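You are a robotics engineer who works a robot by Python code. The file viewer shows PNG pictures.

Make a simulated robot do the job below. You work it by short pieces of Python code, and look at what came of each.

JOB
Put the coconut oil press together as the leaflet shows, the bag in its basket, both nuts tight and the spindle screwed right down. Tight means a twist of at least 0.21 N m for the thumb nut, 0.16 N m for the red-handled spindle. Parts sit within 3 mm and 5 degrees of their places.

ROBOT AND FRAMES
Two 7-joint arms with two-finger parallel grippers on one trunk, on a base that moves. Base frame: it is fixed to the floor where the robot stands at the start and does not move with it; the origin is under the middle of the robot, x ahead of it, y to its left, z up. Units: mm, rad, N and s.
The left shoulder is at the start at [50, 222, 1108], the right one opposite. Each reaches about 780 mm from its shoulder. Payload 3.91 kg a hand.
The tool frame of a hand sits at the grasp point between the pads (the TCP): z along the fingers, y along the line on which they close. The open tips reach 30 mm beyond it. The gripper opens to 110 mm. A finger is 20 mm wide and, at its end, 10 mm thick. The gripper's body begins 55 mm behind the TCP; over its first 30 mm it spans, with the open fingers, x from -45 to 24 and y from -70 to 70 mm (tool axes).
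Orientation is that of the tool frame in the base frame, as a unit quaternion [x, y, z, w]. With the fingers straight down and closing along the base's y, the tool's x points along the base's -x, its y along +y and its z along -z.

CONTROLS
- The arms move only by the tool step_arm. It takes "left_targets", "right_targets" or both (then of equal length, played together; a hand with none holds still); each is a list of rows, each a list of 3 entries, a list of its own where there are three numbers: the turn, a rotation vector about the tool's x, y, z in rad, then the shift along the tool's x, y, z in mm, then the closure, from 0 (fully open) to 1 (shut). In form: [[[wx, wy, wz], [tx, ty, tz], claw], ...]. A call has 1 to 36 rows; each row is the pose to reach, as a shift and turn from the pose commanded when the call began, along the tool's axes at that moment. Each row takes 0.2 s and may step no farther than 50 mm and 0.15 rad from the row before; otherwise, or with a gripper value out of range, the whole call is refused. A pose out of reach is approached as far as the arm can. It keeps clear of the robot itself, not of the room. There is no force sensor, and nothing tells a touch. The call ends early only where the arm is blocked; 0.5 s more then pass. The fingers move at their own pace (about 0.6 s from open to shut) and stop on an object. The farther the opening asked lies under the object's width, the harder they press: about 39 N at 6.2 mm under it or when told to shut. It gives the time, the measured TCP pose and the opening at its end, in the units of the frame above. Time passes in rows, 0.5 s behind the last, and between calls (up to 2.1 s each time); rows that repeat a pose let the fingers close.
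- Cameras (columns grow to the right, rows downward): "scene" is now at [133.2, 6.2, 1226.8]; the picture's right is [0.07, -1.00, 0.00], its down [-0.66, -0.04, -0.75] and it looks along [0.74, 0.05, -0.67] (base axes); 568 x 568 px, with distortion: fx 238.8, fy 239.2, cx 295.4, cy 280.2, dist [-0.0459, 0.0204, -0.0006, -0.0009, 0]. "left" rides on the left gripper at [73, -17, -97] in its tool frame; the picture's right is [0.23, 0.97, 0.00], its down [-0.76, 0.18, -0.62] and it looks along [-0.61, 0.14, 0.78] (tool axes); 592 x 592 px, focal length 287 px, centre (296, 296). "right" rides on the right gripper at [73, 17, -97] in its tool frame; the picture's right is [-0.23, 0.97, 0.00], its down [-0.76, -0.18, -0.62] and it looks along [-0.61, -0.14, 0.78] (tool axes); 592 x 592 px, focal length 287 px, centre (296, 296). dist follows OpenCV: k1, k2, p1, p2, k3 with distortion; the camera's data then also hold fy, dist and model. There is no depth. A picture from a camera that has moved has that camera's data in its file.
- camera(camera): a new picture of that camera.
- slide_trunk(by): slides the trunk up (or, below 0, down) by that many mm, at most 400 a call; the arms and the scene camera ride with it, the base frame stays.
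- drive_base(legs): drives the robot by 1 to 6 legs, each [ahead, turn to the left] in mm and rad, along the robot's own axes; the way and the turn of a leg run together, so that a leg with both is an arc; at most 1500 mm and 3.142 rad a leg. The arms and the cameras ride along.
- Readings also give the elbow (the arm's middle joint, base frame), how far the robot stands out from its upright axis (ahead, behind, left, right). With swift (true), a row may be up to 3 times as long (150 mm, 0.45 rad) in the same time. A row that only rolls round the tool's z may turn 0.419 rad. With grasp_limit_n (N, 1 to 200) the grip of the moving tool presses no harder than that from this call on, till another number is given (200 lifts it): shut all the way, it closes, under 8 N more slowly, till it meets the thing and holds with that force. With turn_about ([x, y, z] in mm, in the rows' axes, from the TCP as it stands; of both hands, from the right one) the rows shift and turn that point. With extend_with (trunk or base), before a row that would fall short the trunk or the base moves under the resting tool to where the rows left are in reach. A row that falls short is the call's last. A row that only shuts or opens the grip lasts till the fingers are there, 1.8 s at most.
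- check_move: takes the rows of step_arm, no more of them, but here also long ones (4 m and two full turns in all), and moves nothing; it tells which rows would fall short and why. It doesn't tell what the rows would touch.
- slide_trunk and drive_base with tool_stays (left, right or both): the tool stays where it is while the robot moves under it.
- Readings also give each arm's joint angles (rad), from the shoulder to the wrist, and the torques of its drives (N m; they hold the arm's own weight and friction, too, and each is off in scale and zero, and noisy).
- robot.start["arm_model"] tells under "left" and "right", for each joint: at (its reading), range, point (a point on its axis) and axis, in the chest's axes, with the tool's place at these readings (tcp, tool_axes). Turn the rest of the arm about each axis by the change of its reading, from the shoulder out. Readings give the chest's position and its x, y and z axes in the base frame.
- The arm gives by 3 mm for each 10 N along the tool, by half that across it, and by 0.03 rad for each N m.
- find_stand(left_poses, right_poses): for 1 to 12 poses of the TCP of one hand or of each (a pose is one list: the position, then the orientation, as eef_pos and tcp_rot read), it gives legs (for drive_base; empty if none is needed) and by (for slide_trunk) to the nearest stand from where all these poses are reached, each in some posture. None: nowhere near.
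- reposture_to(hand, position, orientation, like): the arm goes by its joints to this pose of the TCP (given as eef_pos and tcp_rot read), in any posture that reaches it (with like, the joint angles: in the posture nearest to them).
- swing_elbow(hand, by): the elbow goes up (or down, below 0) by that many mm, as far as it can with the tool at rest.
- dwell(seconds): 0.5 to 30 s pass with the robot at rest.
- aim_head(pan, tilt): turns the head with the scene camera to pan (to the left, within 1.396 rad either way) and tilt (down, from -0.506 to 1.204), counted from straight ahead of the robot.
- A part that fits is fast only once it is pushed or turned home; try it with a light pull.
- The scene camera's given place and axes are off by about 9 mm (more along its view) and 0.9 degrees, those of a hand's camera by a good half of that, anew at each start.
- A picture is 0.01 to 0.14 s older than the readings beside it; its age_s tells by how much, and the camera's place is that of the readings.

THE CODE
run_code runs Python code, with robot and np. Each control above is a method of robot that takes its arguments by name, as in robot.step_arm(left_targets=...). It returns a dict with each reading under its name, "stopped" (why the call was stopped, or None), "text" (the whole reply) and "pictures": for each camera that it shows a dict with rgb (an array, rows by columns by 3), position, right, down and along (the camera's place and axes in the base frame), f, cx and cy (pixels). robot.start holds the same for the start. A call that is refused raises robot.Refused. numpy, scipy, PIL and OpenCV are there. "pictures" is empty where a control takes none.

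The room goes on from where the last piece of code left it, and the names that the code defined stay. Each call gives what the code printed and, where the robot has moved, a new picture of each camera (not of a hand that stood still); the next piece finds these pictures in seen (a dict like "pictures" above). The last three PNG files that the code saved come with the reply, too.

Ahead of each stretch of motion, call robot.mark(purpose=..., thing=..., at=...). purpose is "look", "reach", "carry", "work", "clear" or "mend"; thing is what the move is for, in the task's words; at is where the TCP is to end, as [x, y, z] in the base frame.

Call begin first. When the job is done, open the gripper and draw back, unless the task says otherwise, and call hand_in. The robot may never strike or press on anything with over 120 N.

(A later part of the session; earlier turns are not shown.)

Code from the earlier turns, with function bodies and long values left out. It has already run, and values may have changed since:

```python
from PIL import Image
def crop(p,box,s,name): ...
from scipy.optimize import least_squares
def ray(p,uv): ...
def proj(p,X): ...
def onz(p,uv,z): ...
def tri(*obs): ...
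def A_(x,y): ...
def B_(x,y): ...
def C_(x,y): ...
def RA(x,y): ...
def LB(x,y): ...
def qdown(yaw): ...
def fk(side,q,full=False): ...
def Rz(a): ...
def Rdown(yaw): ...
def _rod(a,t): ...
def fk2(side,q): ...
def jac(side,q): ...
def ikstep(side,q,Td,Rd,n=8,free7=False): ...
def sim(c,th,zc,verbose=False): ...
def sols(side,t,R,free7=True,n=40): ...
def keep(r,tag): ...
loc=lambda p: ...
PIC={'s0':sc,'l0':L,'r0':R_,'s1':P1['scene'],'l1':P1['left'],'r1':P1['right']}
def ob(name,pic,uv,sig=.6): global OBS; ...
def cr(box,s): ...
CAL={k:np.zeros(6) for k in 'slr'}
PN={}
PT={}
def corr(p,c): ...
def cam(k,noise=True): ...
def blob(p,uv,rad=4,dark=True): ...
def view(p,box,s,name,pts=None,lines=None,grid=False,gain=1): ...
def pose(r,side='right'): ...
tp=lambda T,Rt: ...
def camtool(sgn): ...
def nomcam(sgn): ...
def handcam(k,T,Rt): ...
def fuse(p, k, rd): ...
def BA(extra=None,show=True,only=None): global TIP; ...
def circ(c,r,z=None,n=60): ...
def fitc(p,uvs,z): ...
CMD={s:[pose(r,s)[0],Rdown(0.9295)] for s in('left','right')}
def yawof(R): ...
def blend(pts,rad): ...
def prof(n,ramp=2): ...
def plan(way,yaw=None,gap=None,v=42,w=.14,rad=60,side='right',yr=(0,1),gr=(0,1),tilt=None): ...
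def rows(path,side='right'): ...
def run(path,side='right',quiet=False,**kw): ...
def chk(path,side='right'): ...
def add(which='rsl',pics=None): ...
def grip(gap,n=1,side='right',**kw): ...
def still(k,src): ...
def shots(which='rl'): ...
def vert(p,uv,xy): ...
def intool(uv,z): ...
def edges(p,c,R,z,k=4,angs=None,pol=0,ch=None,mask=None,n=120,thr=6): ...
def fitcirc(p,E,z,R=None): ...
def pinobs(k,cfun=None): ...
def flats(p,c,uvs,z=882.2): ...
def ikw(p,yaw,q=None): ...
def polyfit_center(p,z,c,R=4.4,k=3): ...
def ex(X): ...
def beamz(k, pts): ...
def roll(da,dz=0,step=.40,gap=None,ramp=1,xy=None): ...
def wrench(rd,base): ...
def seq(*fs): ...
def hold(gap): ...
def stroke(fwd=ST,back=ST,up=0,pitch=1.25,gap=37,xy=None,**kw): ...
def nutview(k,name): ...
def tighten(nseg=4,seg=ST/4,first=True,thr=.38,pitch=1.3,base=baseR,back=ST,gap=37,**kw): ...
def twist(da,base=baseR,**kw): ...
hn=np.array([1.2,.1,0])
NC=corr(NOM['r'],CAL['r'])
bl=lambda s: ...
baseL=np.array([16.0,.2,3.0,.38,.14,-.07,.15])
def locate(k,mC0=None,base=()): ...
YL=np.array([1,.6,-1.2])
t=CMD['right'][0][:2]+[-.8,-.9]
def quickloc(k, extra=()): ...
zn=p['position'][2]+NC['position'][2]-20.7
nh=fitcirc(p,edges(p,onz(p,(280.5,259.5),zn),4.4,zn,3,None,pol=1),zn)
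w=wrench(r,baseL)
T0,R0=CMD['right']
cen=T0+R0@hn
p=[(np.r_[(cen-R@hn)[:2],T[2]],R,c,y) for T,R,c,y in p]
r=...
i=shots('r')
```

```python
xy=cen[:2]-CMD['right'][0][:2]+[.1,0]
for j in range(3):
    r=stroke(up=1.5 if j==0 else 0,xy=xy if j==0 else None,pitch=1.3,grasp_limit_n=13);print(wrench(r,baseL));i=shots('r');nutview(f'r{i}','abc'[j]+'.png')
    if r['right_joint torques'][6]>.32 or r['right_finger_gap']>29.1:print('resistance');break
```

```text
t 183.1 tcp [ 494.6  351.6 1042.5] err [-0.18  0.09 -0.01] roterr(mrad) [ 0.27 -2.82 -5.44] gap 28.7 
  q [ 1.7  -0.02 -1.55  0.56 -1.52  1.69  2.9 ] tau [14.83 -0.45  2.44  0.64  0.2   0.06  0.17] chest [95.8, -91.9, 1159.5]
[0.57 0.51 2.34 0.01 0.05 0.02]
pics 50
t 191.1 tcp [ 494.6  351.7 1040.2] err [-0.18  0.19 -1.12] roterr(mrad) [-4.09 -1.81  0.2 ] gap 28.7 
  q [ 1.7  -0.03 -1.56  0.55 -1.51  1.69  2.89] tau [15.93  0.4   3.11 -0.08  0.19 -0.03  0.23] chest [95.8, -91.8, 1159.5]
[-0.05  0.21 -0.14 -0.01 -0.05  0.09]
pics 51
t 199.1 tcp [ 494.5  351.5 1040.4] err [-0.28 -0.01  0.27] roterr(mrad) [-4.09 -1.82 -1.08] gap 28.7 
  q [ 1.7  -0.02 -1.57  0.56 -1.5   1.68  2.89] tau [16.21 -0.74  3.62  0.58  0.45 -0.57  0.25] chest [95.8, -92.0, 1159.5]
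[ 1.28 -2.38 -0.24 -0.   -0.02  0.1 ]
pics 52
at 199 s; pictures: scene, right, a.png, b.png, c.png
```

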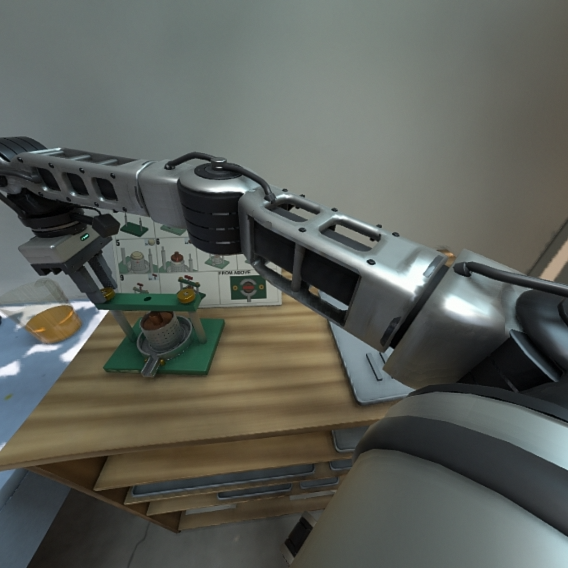

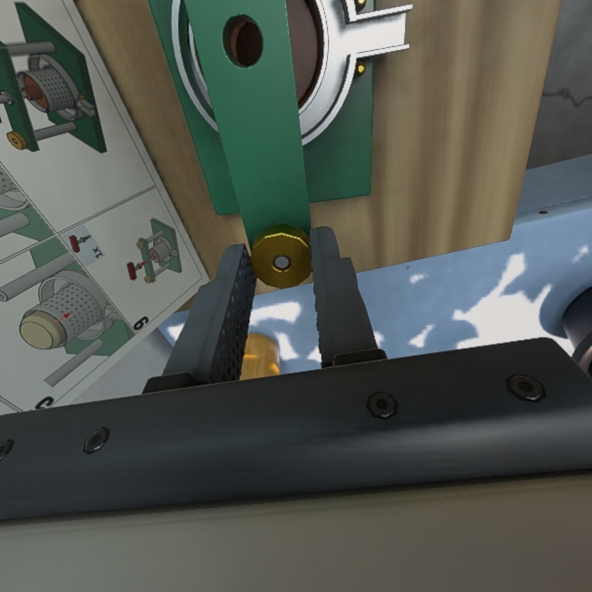

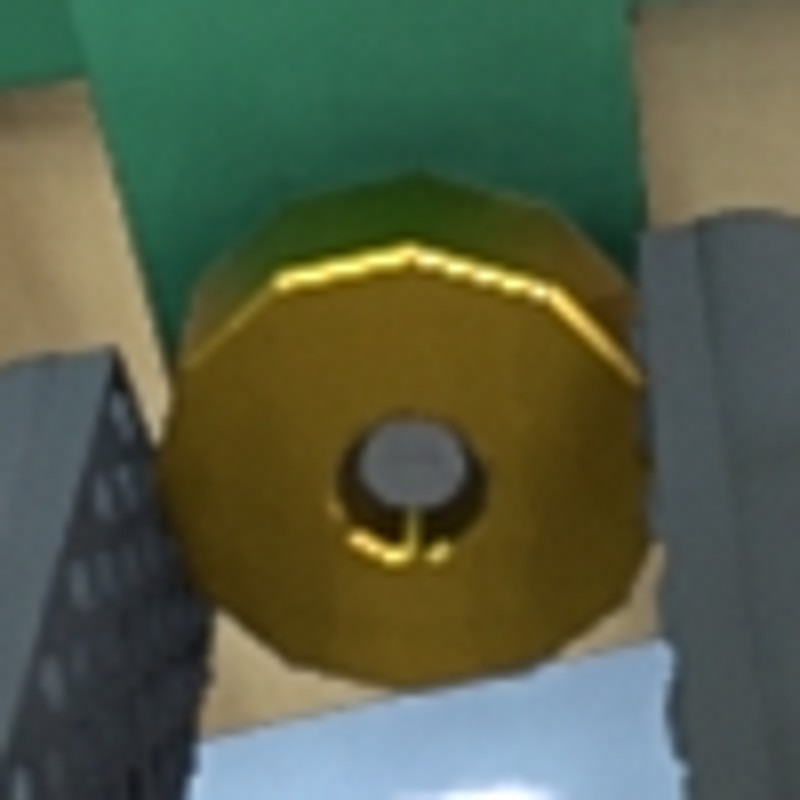

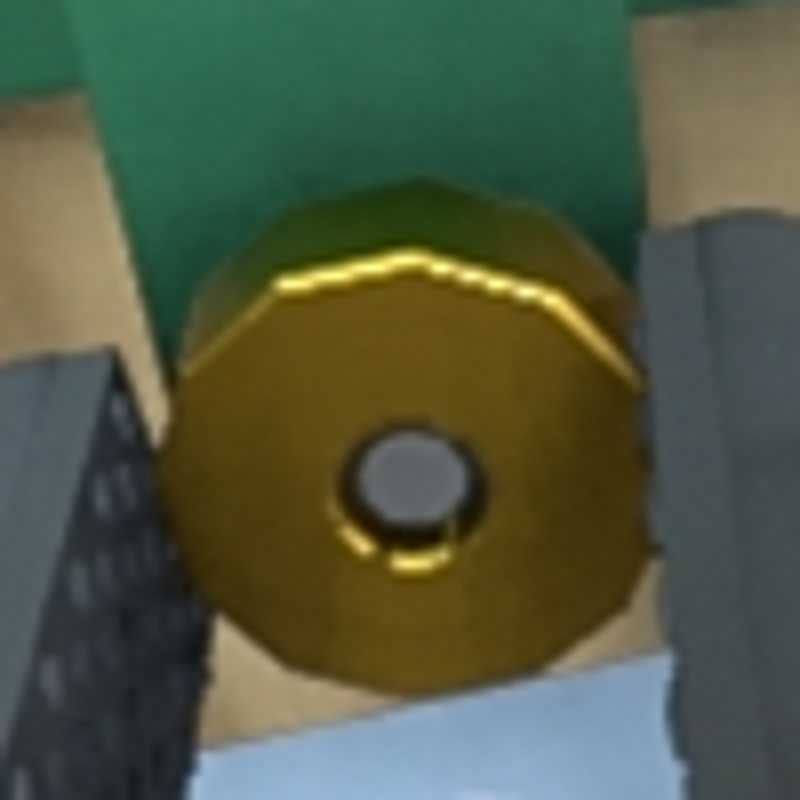

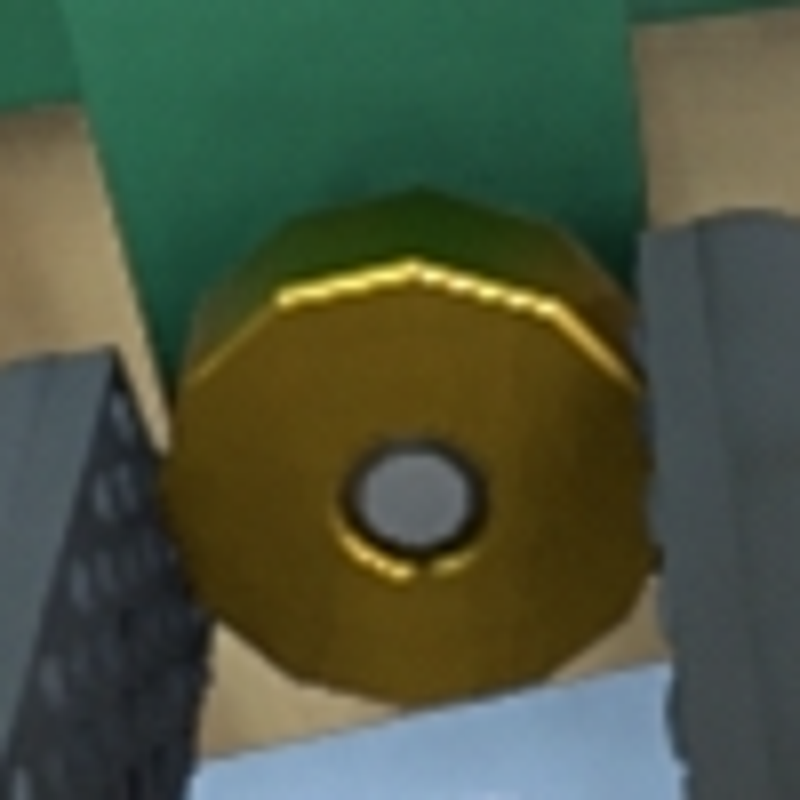

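```python
r,done=tighten(nseg=1,seg=1.2,back=7*np.pi/6,base=baseL,grasp_limit_n=22,thr=.42)
if not done:r,done=tighten(nseg=6,seg=.38,first=False,base=baseL,thr=.42)
i=shots('r');nutview(f'r{i}','a.png')
```

```text
0 t 203.8 tcp [ 494.2  352.  1040. ] q7 0.429 tau7 0.21 gap 28.2 yawerr 1.6 [-0.36  0.17  0.05  0.01  0.01  0.06]
0 t 204.5 tcp [ 494.2  350.7 1039.8] q7 0.805 tau7 0.23 gap 28.2 yawerr -0.0 [-2.39 -0.61 -0.53 -0.   -0.04  0.09]
1 t 205.1 tcp [ 494.2  350.9 1039.7] q7 1.18 tau7 0.32 gap 28.2 yawerr 2.5 [-2.9  -0.5  -2.66  0.01 -0.02  0.18]
2 t 205.8 tcp [ 494.1  351.  1039.6] q7 1.569 tau7 0.42 gap 28.2 yawerr 1.2 [-2.23  1.46 -2.28 -0.01  0.    0.27]
3 t 206.8 tcp [ 496.4  351.4 1040. ] q7 1.936 tau7 0.27 gap 28.7 yawerr 5.9 [ 1.66 -1.47  0.26  0.02  0.    0.13]
4 t 207.5 tcp [ 493.6  352.7 1039.1] q7 2.321 tau7 0.55 gap 28.5 yawerr 7.6 [ 0.66  2.16  0.11 -0.01 -0.03  0.4 ]
pics 53
at 207 s; pictures: scene, right, a.png
```

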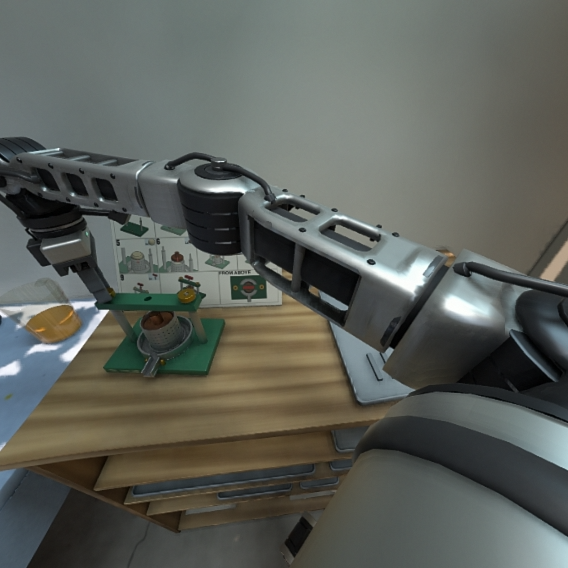

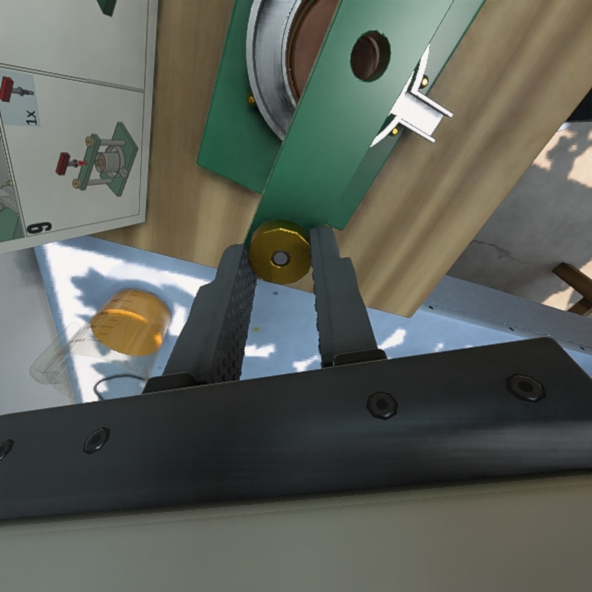

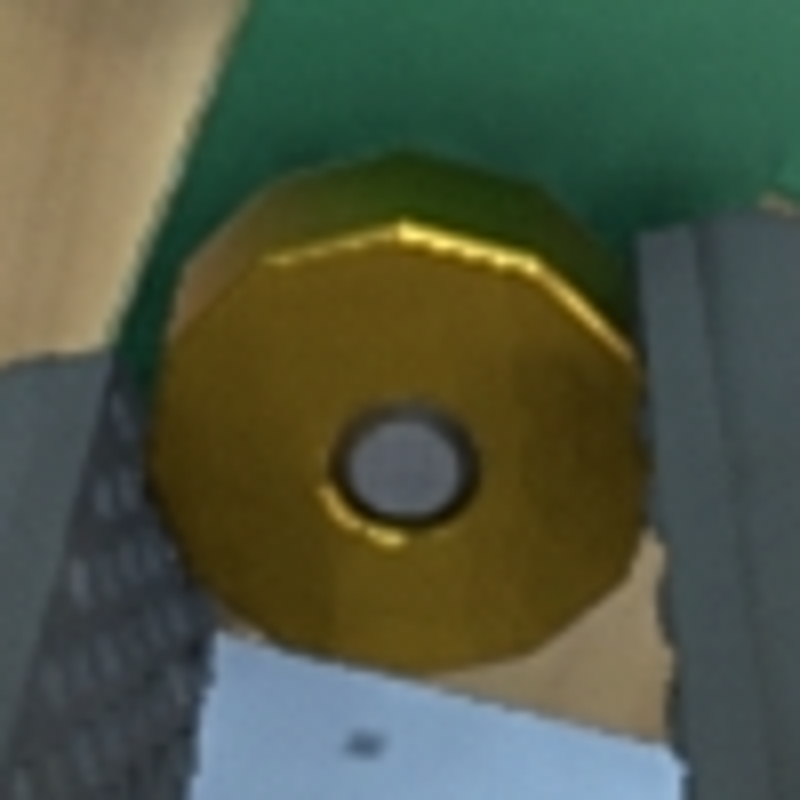

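```python
r=twist(.02,base=baseL,grasp_limit_n=30);i=shots('r');nutview(f'r{i}','a.png')
# spindle on the tray, from earlier pictures
view(cam('r22'),(410,190,592,390),6,'b.png',None,None,gain=1.4)
view(cam('r18'),(340,0,592,220),4.5,'c.png',None,None,gain=1.4)
```

```text
t 208.0 q7 2.339 tau7 0.61 gap 28.4 yawerr 12.4 [-1.34  1.94  0.58 -0.01 -0.05  0.47]
pics 54
at 208 s; pictures: scene, a.png, b.png, c.png
```

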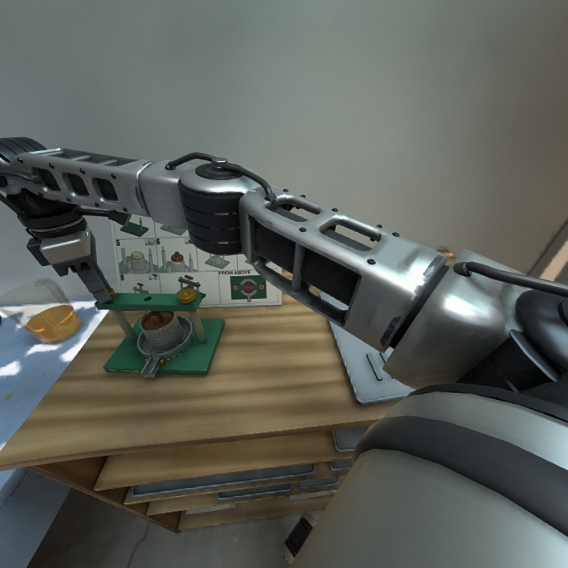

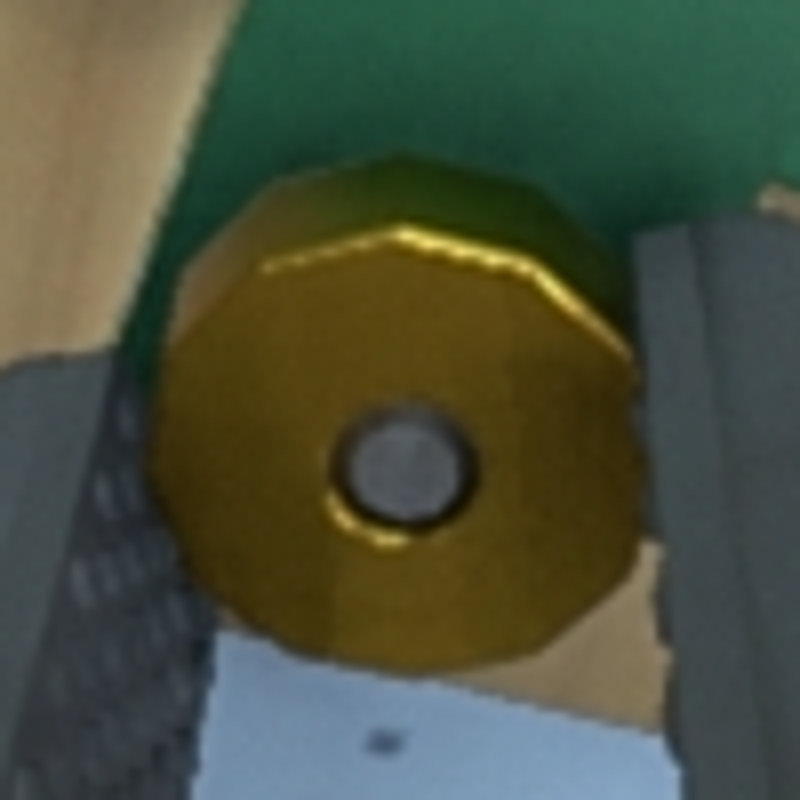

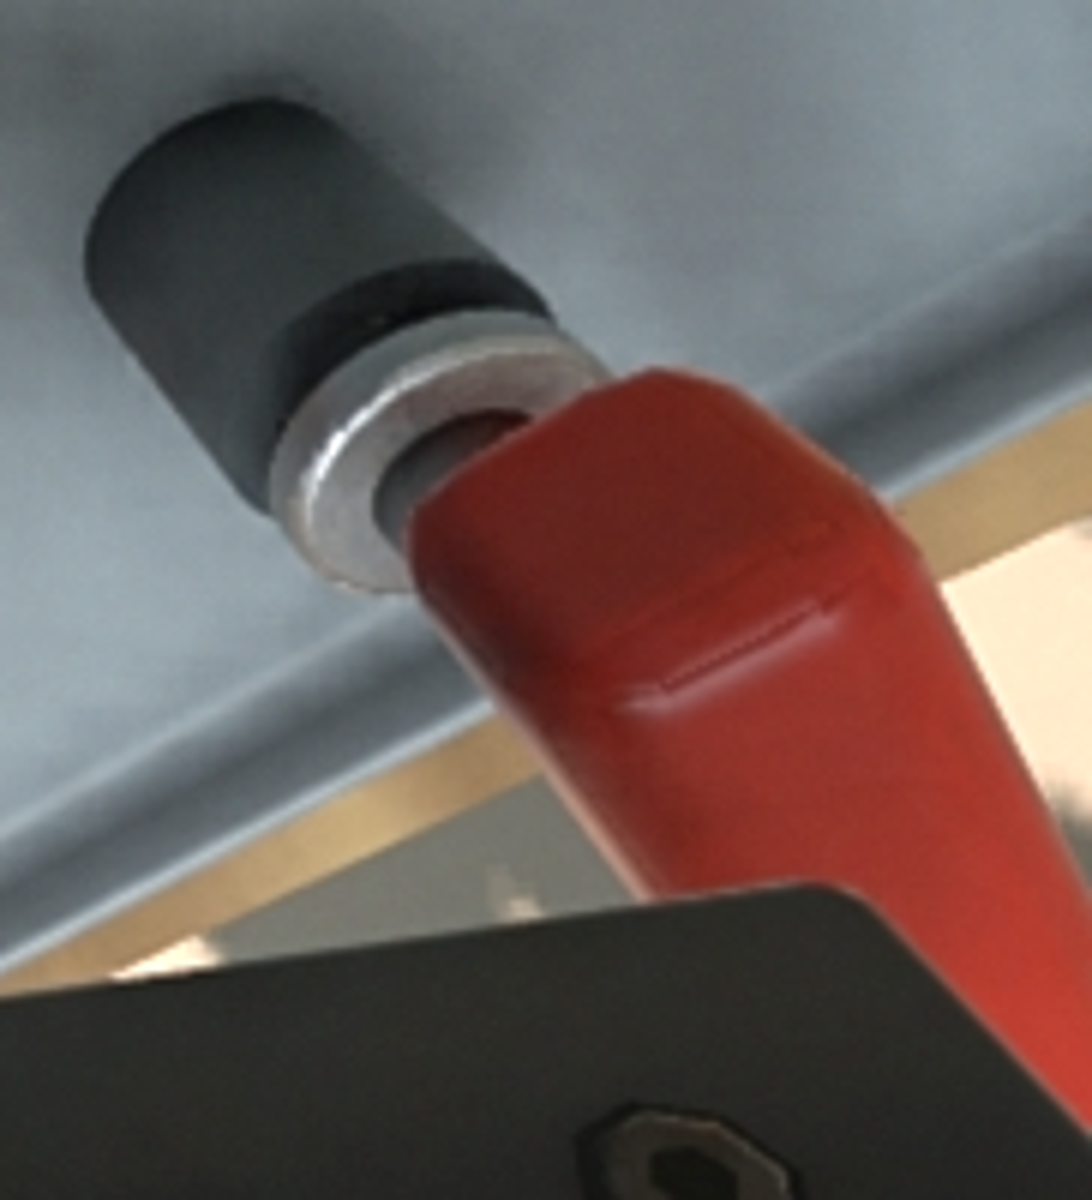

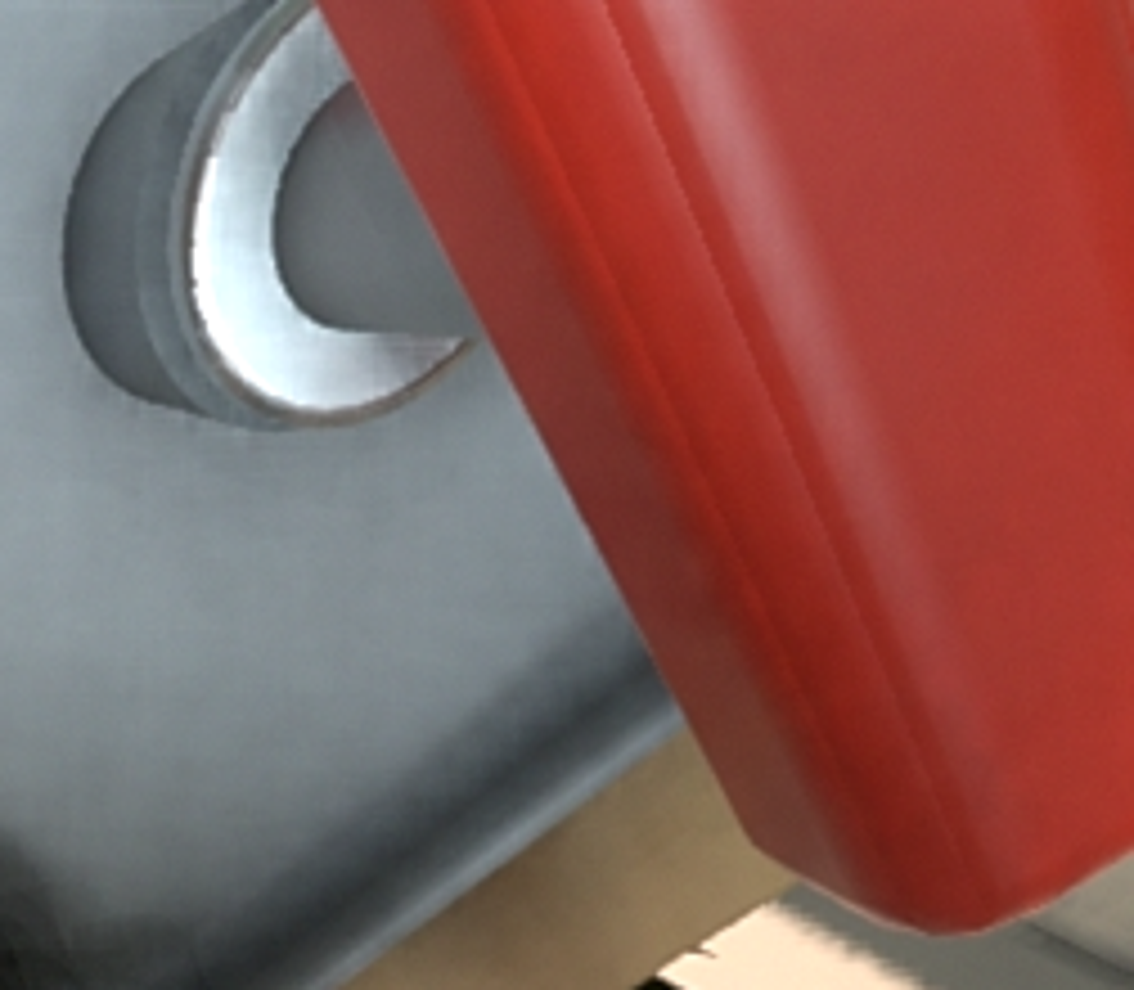

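```python
i=shots('rls');print(i)
print(sorted(PIC.keys(),key=lambda k:(k[0],int(k[1:]))))
S0=np.array([768,-461,930.])
ims=[]
for k in PIC:
    try:p=cam(k)
    except Exception as e: print(k,e);continue
    d=S0-p['position']
    if d@p['along']<=0:continue
    uv=proj(p,S0)[0];H=p['rgb'].shape[0]
    if 10<uv[0]<H-10 and 10<uv[1]<H-10: print(k,uv.round(),round(np.linalg.norm(d)),p['position'])
Image.fromarray(PIC[f's{i}']['rgb']).resize((1136,1136)).save('s.png')
```

```text
pics 55
55
['l0', 'l1', 'l2', 'l6', 'l7', 'l8', 'l10', 'l11', 'l13', 'l15', 'l16', 'l17', 'l19', 'l20', 'l21', 'l24', 'l25', 'l26', 'l28', 'l29', 'l30', 'l31', 'l33', 'l34', 'l36', 'l37', 'l40', 'l41', 'l42', 'l43', 'l55', 'r0', 'r1', 'r2', 'r3', 'r4', 'r5', 'r6', 'r7', 'r8', 'r9', 'r10', 'r11', 'r12', 'r13', 'r14', 'r15', 'r16', 'r17', 'r18', 'r19', 'r20', 'r21', 'r22', 'r23', 'r24', 'r25', 'r26', 'r27', 'r28', 'r29', 'r30', 'r31', 'r32', 'r33', 'r34', 'r35', 'r36', 'r37', 'r38', 'r39', 'r40', 'r41', 'r42', 'r43', 'r44', 'r45', 'r46', 'r47', 'r48', 'r49', 'r50', 'r51', 'r52', 'r53', 'r54', 'r55', 's0', 's1', 's2', 's3', 's6', 's28', 's45', 's55']
s0 [477. 217.] 850 [ 128.72    8.35 1236.88]
r0 [205. 416.] 701 [ 234.44 -141.29 1252.91]
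l1 [320. 309.] 545 [ 435.33 -320.34 1338.56]
r1 [523. 339.] 722 [ 164.83 -358.1  1313.73]
s2 [477. 277.] 789 [ 210.5   -45.88 1303.47]
r3 [448. 349.] 254 [ 719.73 -259.07 1076.48]
s3 [477. 278.] 790 [ 210.22  -46.01 1304.55]
r4 [508. 463.] 221 [ 719.89 -255.61  996.6 ]
r5 [505. 461.] 221 [ 720.37 -255.74  997.36]
r6 [439. 553.] 840 [ 569.33  345.69 1057.1 ]
s6 [477. 278.] 790 [ 210.32  -45.97 1305.19]
r8 [571. 456.] 377 [ 682.24 -109.4  1037.3 ]
r17 [388.  45.] 118 [ 740.8  -452.22 1044.11]
r18 [450.  39.] 85 [ 737.7  -449.75 1008.73]
r22 [511. 303.] 130 [ 731.23 -364.85 1009.13]
r23 [511. 303.] 130 [ 731.23 -364.85 1009.23]
r26 [270. 431.] 242 [ 770.11 -243.14 1035.46]
r27 [269. 493.] 228 [ 768.25 -242.82  995.46]
r28 [444. 497.] 867 [ 515.67  338.21 1152.24]
s28 [478. 277.] 788 [ 210.37  -45.76 1300.61]
r29 [448. 502.] 868 [ 517.92  342.73 1141.01]
r30 [453. 515.] 861 [ 517.82  342.08 1114.33]
r31 [ 61. 551.] 447 [631.02 -40.65 993.1 ]
r32 [ 64. 551.] 449 [628.   -39.62 994.25]
r36 [404. 503.] 798 [ 514.25  266.7  1135.3 ]
s45 [479. 275.] 786 [ 210.22  -45.97 1295.59]
s55 [479. 275.] 786 [ 210.02  -45.77 1295.59]
at 208 s; pictures: s.png
```

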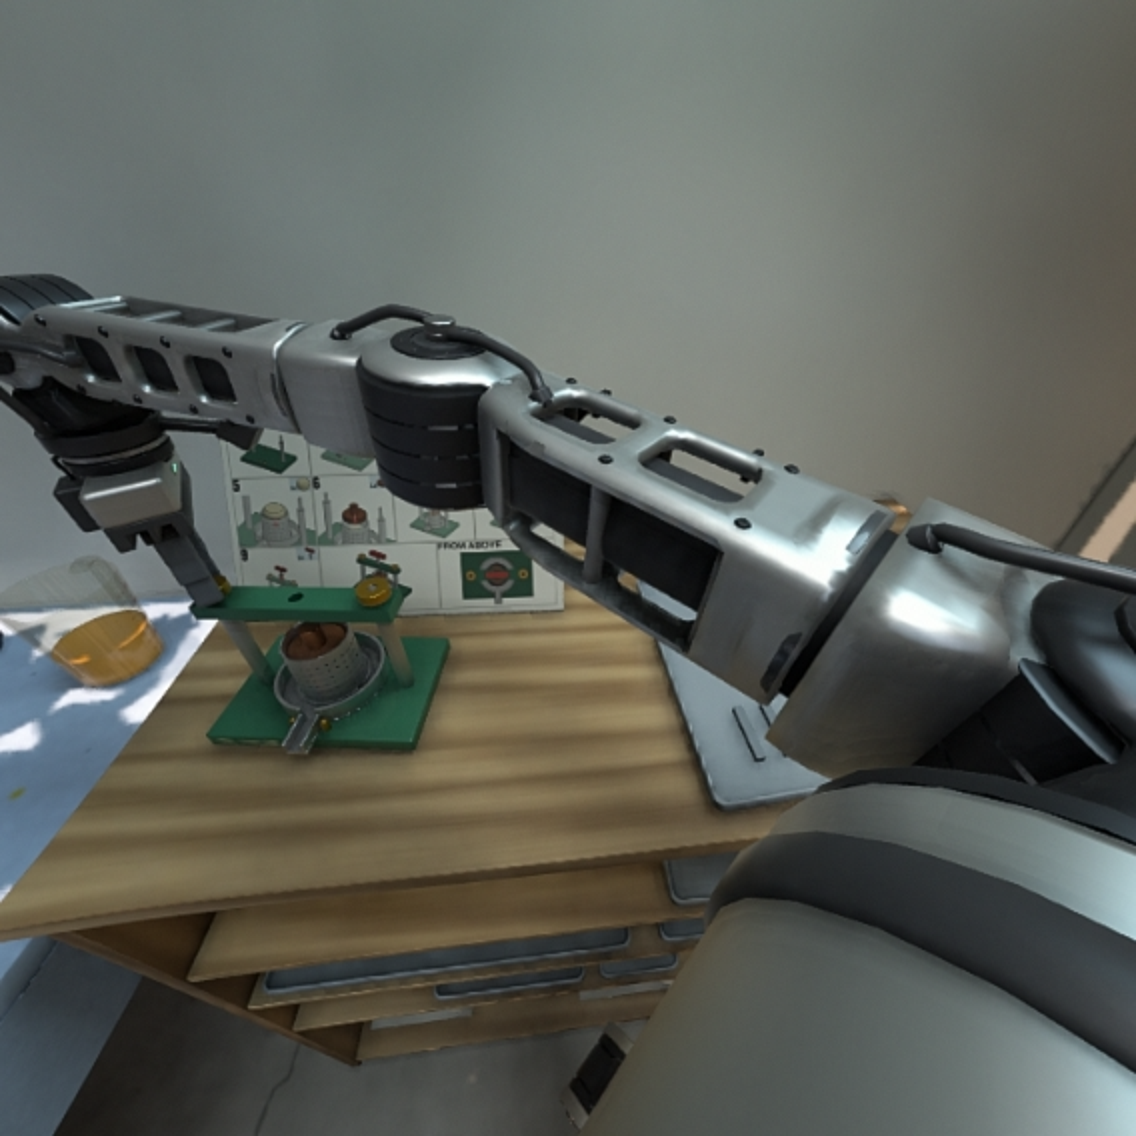

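```python
def mont(items,name,cols=3,S=480):
    ims=[]
    for k,X,h,gain,pts in items:
        p=cam(k) if isinstance(k,str) else k;uv=proj(p,X)[0];box=(int(uv[0]-h),int(uv[1]-h),int(uv[0]-h)+2*h,int(uv[1]-h)+2*h)
        view(p,box,S/(2*h),'_t.png',pts=pts,gain=gain);ims.append(Image.open('_t.png').copy());print(k if isinstance(k,str) else '',box,S/(2*h))
    M=Image.new('RGB',(S*cols,S*((len(ims)+cols-1)//cols)))
    for j,im in enumerate(ims):M.paste(im,(S*(j%cols),S*(j//cols)))
    M.save(name)
X=(768,-461,915)
mont([('r3',X,80,1.5,None),('r4',X,80,1.5,None),('r26',X,80,1.5,None),('r27',X,80,1.5,None),('r22',X,120,1.5,None),('r17',X,120,1.5,None)],'m.png')
```

```text
r3 (359, 255, 519, 415) 3.0
r4 (413, 355, 573, 515) 3.0
r26 (191, 332, 351, 492) 3.0
r27 (190, 387, 350, 547) 3.0
r22 (368, 159, 608, 399) 2.0
r17 (256, -72, 496, 168) 2.0
at 208 s; pictures: _t.png, m.png
```

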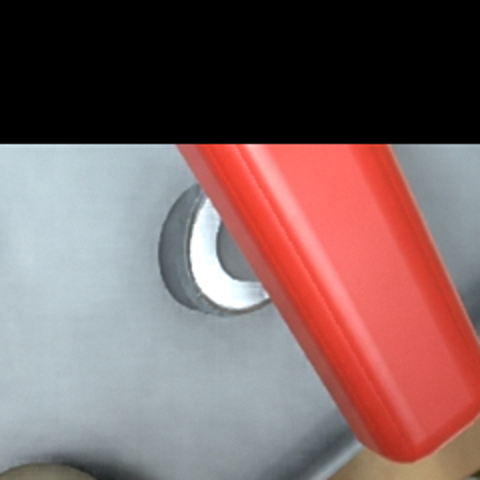

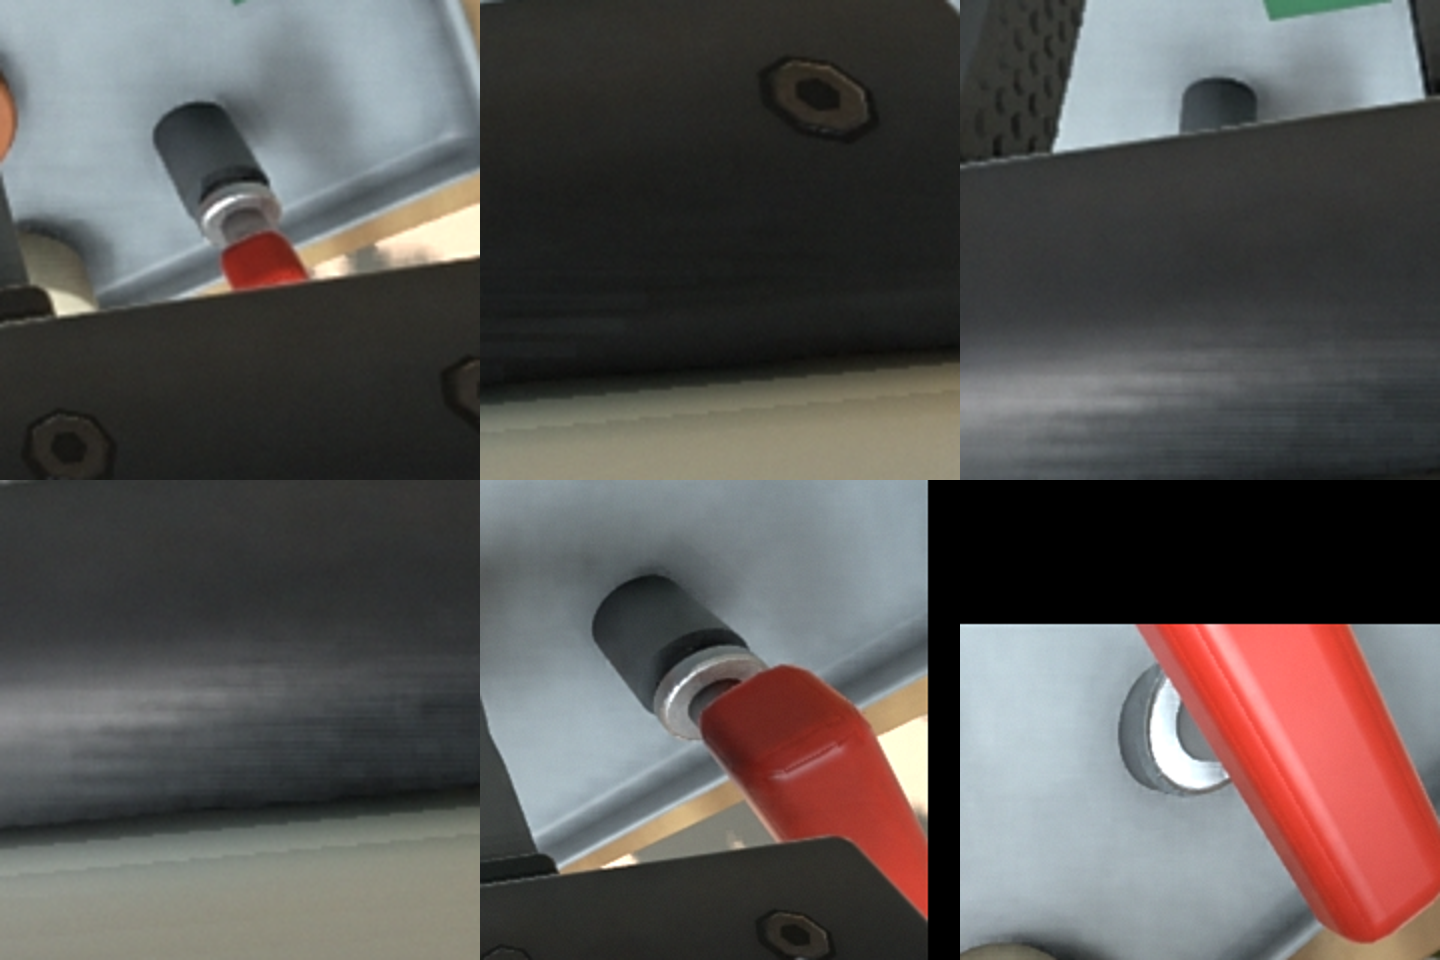

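```python
mont([('l1',X,40,1.3,None),('s3',X,30,1.5,None),('r0',X,30,1.5,None),('r1',X,30,1.5,None),('r13',(768,-461,930),140,1.3,None),('r18',(768,-461,930),160,1.3,None)],'m.png')
# leaflet pics
L0=np.array([640,270,930.])
for k in PIC:
    p=cam(k);d=L0-p['position']
    if d@p['along']<=0:continue
    uv=proj(p,L0)[0];H=p['rgb'].shape[0]
    if 10<uv[0]<H-10 and 10<uv[1]<H-10: print(k,uv.round(),round(np.linalg.norm(d)),end='; ')
import os;print([f for f in os.listdir('.') if f.endswith('.png')])
```

```text
l1 (279, 263, 359, 343) 6.0
s3 (444, 252, 504, 312) 8.0
r0 (176, 379, 236, 439) 8.0
r1 (488, 303, 548, 363) 8.0
r13 (517, -83, 797, 197) 1.7142857142857142
r18 (289, -120, 609, 200) 1.5
s0 [206. 233.] 651; l0 [383. 294.] 465; s2 [194. 287.] 651; l2 [ 57. 197.] 545; r2 [299. 330.] 547; s3 [194. 287.] 652; r6 [454. 240.] 164; s6 [194. 288.] 652; l6 [ 56. 196.] 545; r7 [507. 308.] 134; l7 [ 57. 197.] 547; l8 [ 57. 196.] 546; l10 [ 57. 197.] 546; l11 [ 57. 197.] 546; l13 [ 57. 197.] 546; l15 [ 57. 196.] 546; l16 [ 57. 197.] 546; l17 [ 57. 197.] 546; r19 [535.  86.] 206; l19 [ 57. 196.] 546; r20 [573.  89.] 185; l20 [ 57. 196.] 546; r21 [575.  89.] 186; l21 [ 57. 196.] 546; r24 [535.  86.] 207; l24 [ 57. 196.] 546; l25 [ 58. 197.] 546; l26 [ 57. 197.] 546; r28 [475. 162.] 264; l28 [ 57. 196.] 546; s28 [194. 286.] 649; r29 [480. 171.] 254; l29 [ 57. 197.] 546; r30 [501. 181.] 233; l30 [ 57. 196.] 546; l31 [ 57. 196.] 546; r33 [188. 299.] 306; l33 [ 57. 196.] 546; r34 [183. 309.] 295; l34 [ 57. 196.] 546; r35 [182. 309.] 294; r36 [515.  68.] 241; l36 [ 57. 196.] 546; r37 [ 92. 223.] 273; l37 [ 58. 196.] 546; r38 [ 91. 223.] 271; r39 [ 90. 225.] 270; r40 [ 89. 226.] 269; l40 [ 58. 197.] 546; r41 [ 88. 226.] 268; l41 [ 57. 196.] 545; r42 [ 92. 231.] 269; l42 [ 57. 196.]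 545; l43 [ 57. 196.] 546; r45 [ 77. 206.] 295; s45 [193. 285.] 647; r46 [ 69. 206.] 288; r47 [ 70. 209.] 288; r48 [ 61. 213.] 282; l55 [ 56. 196.] 546; s55 [193. 285.] 647; ['_t.png', 'a.png', 'c.png', 's.png', 'm.png', 'b.png']
at 208 s; pictures: _t.png, m.png
```

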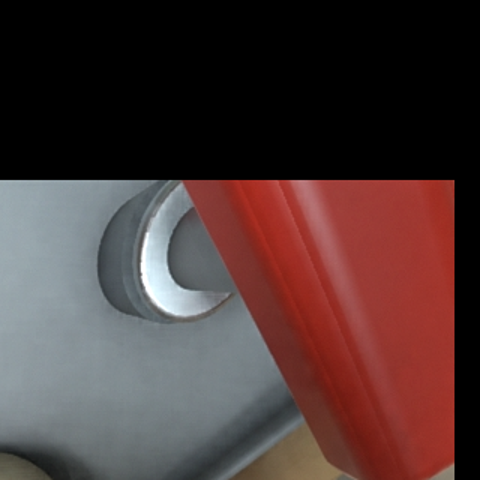

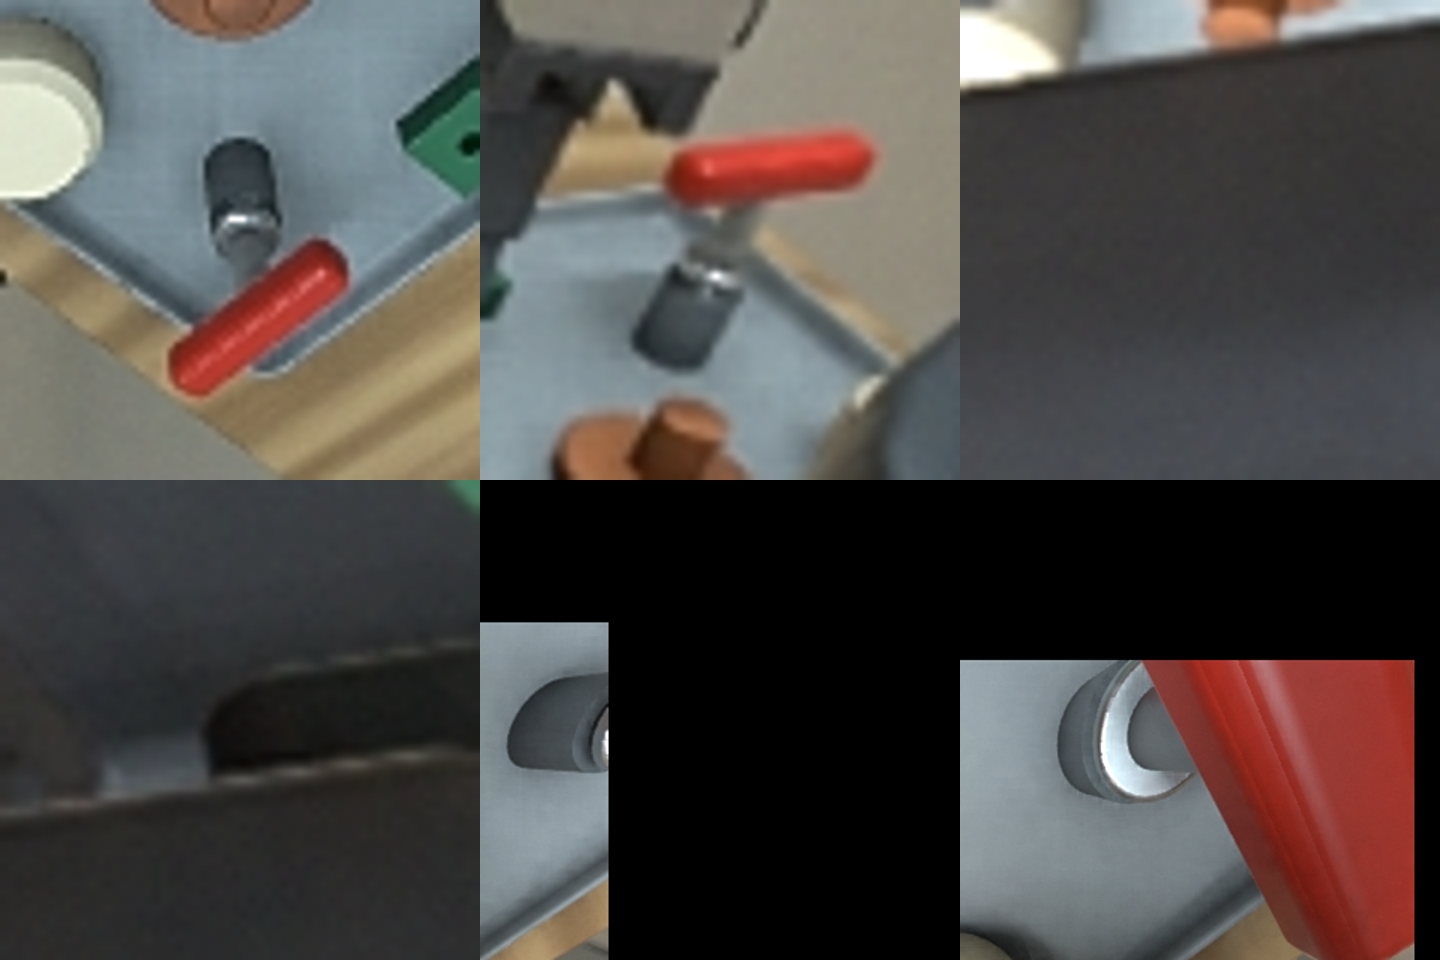

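```python
ims=[]
for k in ['r6','r2']:
    im=Image.fromarray(PIC[k]['rgb']);ims.append(im.resize((900,900),Image.BICUBIC))
M=Image.new('RGB',(1800,900));M.paste(ims[0],(0,0));M.paste(ims[1],(900,0));M.save('m.png')
```

```text
at 208 s; pictures: m.png
```

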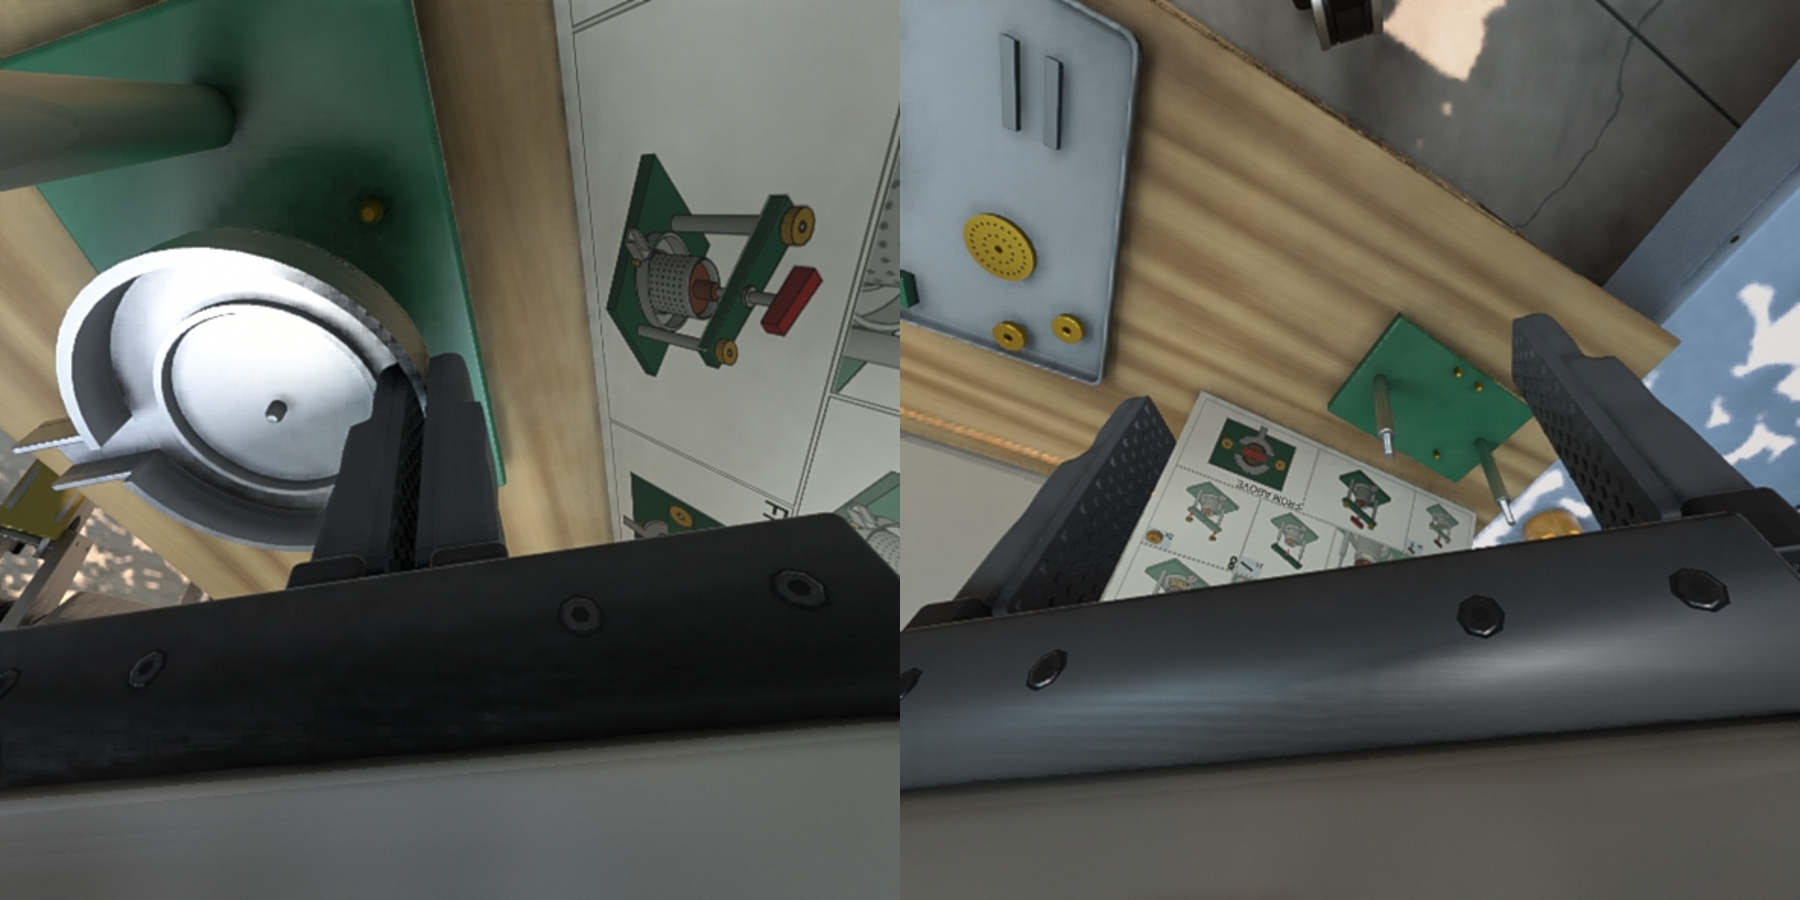

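```python
for k,angs in [('r3',[(170,300)]),('r13',[(130,260)]),('r17',[(130,220)]),('r18',[(130,230)]),('r22',[(150,290)]),('r26',[(200,340)]),('l1',[(200,340)])]:
    p=cam(k);c=(768,-461)
    for it in range(2):
        E=edges(p,c,12,868.5,8 if it==0 else 4,angs,pol=1,thr=5)
        if len(E)<5:break
        m=fitcirc(p,E,868.5,12);c=m[0]
    if len(E)>=5:print(k,m,fitcirc(p,E,868.5))
def spmodel(c,zc=(903,907),Rc=11,zs=898,Rs=12,h=(939,955),L=70,W=16,a=1.90):
    t=np.linspace(0,2*np.pi,50);C=lambda R,z:np.c_[c[0]+R*np.cos(t),c[1]+R*np.sin(t),np.full(50,z)]
    u=np.array([np.cos(a),np.sin(a),0]);v=np.array([-u[1],u[0],0]);ls=[C(Rs,868.5),C(Rs,zs),C(Rc,zc[0]),C(Rc,zc[1]),C(6,zc[1])]
    cc=np.array([c[0],c[1],0.]);s=np.linspace(-1,1,30)[:,None];Z=np.array([0,0,1.])
    for z in h:
        for sg in(-1,1):ls+=[cc+Z*z+u*L/2*s+v*W/2*sg,cc+Z*z+u*L/2*sg+v*W/2*s[::3]]
    return ls
def mont(items,name,cols=3,S=560):
    ims=[]
    for k,X,h,gain,ls in items:
        p=cam(k) if isinstance(k,str) else k;uv=proj(p,X)[0];box=(int(uv[0]-h),int(uv[1]-h),int(uv[0]-h)+2*h,int(uv[1]-h)+2*h)
        view(p,box,S/(2*h),'/tmp/_t.png',lines=ls,gain=gain);ims.append(Image.open('/tmp/_t.png').copy());print(k if isinstance(k,str) else '',box,S/(2*h))
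    M=Image.new('RGB',(S*cols,S*((len(ims)+cols-1)//cols)))
    for j,im in enumerate(ims):M.paste(im,(S*(j%cols),S*(j//cols)))
    os.remove('/tmp/_t.png');M.save(name)
ls=spmodel((768,-461))
mont([('l1',X,35,1.3,ls),('s3',X,28,1.5,ls),('r3',X,56,1.5,ls),('r22',(768,-461,925),112,1.5,ls),('r17',(768,-461,930),112,1.3,ls),('r18',(768,-461,930),140,1.3,ls)],'m.png')
```

```text
r3 (array([ 762.54, -438.97]), np.float64(12.0), 2.02, 38) (array([ 769.68, -460.19]), np.float64(11.18), 0.04, 38)
r13 (array([ 749.07, -453.5 ]), np.float64(12.0), 1.63, 38) (array([ 770.01, -461.89]), np.float64(11.68), 0.02, 38)
l1 (284, 268, 354, 338) 8.0
s3 (446, 254, 502, 310) 10.0
r3 (383, 279, 495, 391) 5.0
r22 (391, 182, 615, 406) 2.5
r17 (275, -66, 499, 158) 2.5
r18 (309, -100, 589, 180) 2.0
at 208 s; pictures: m.png
```

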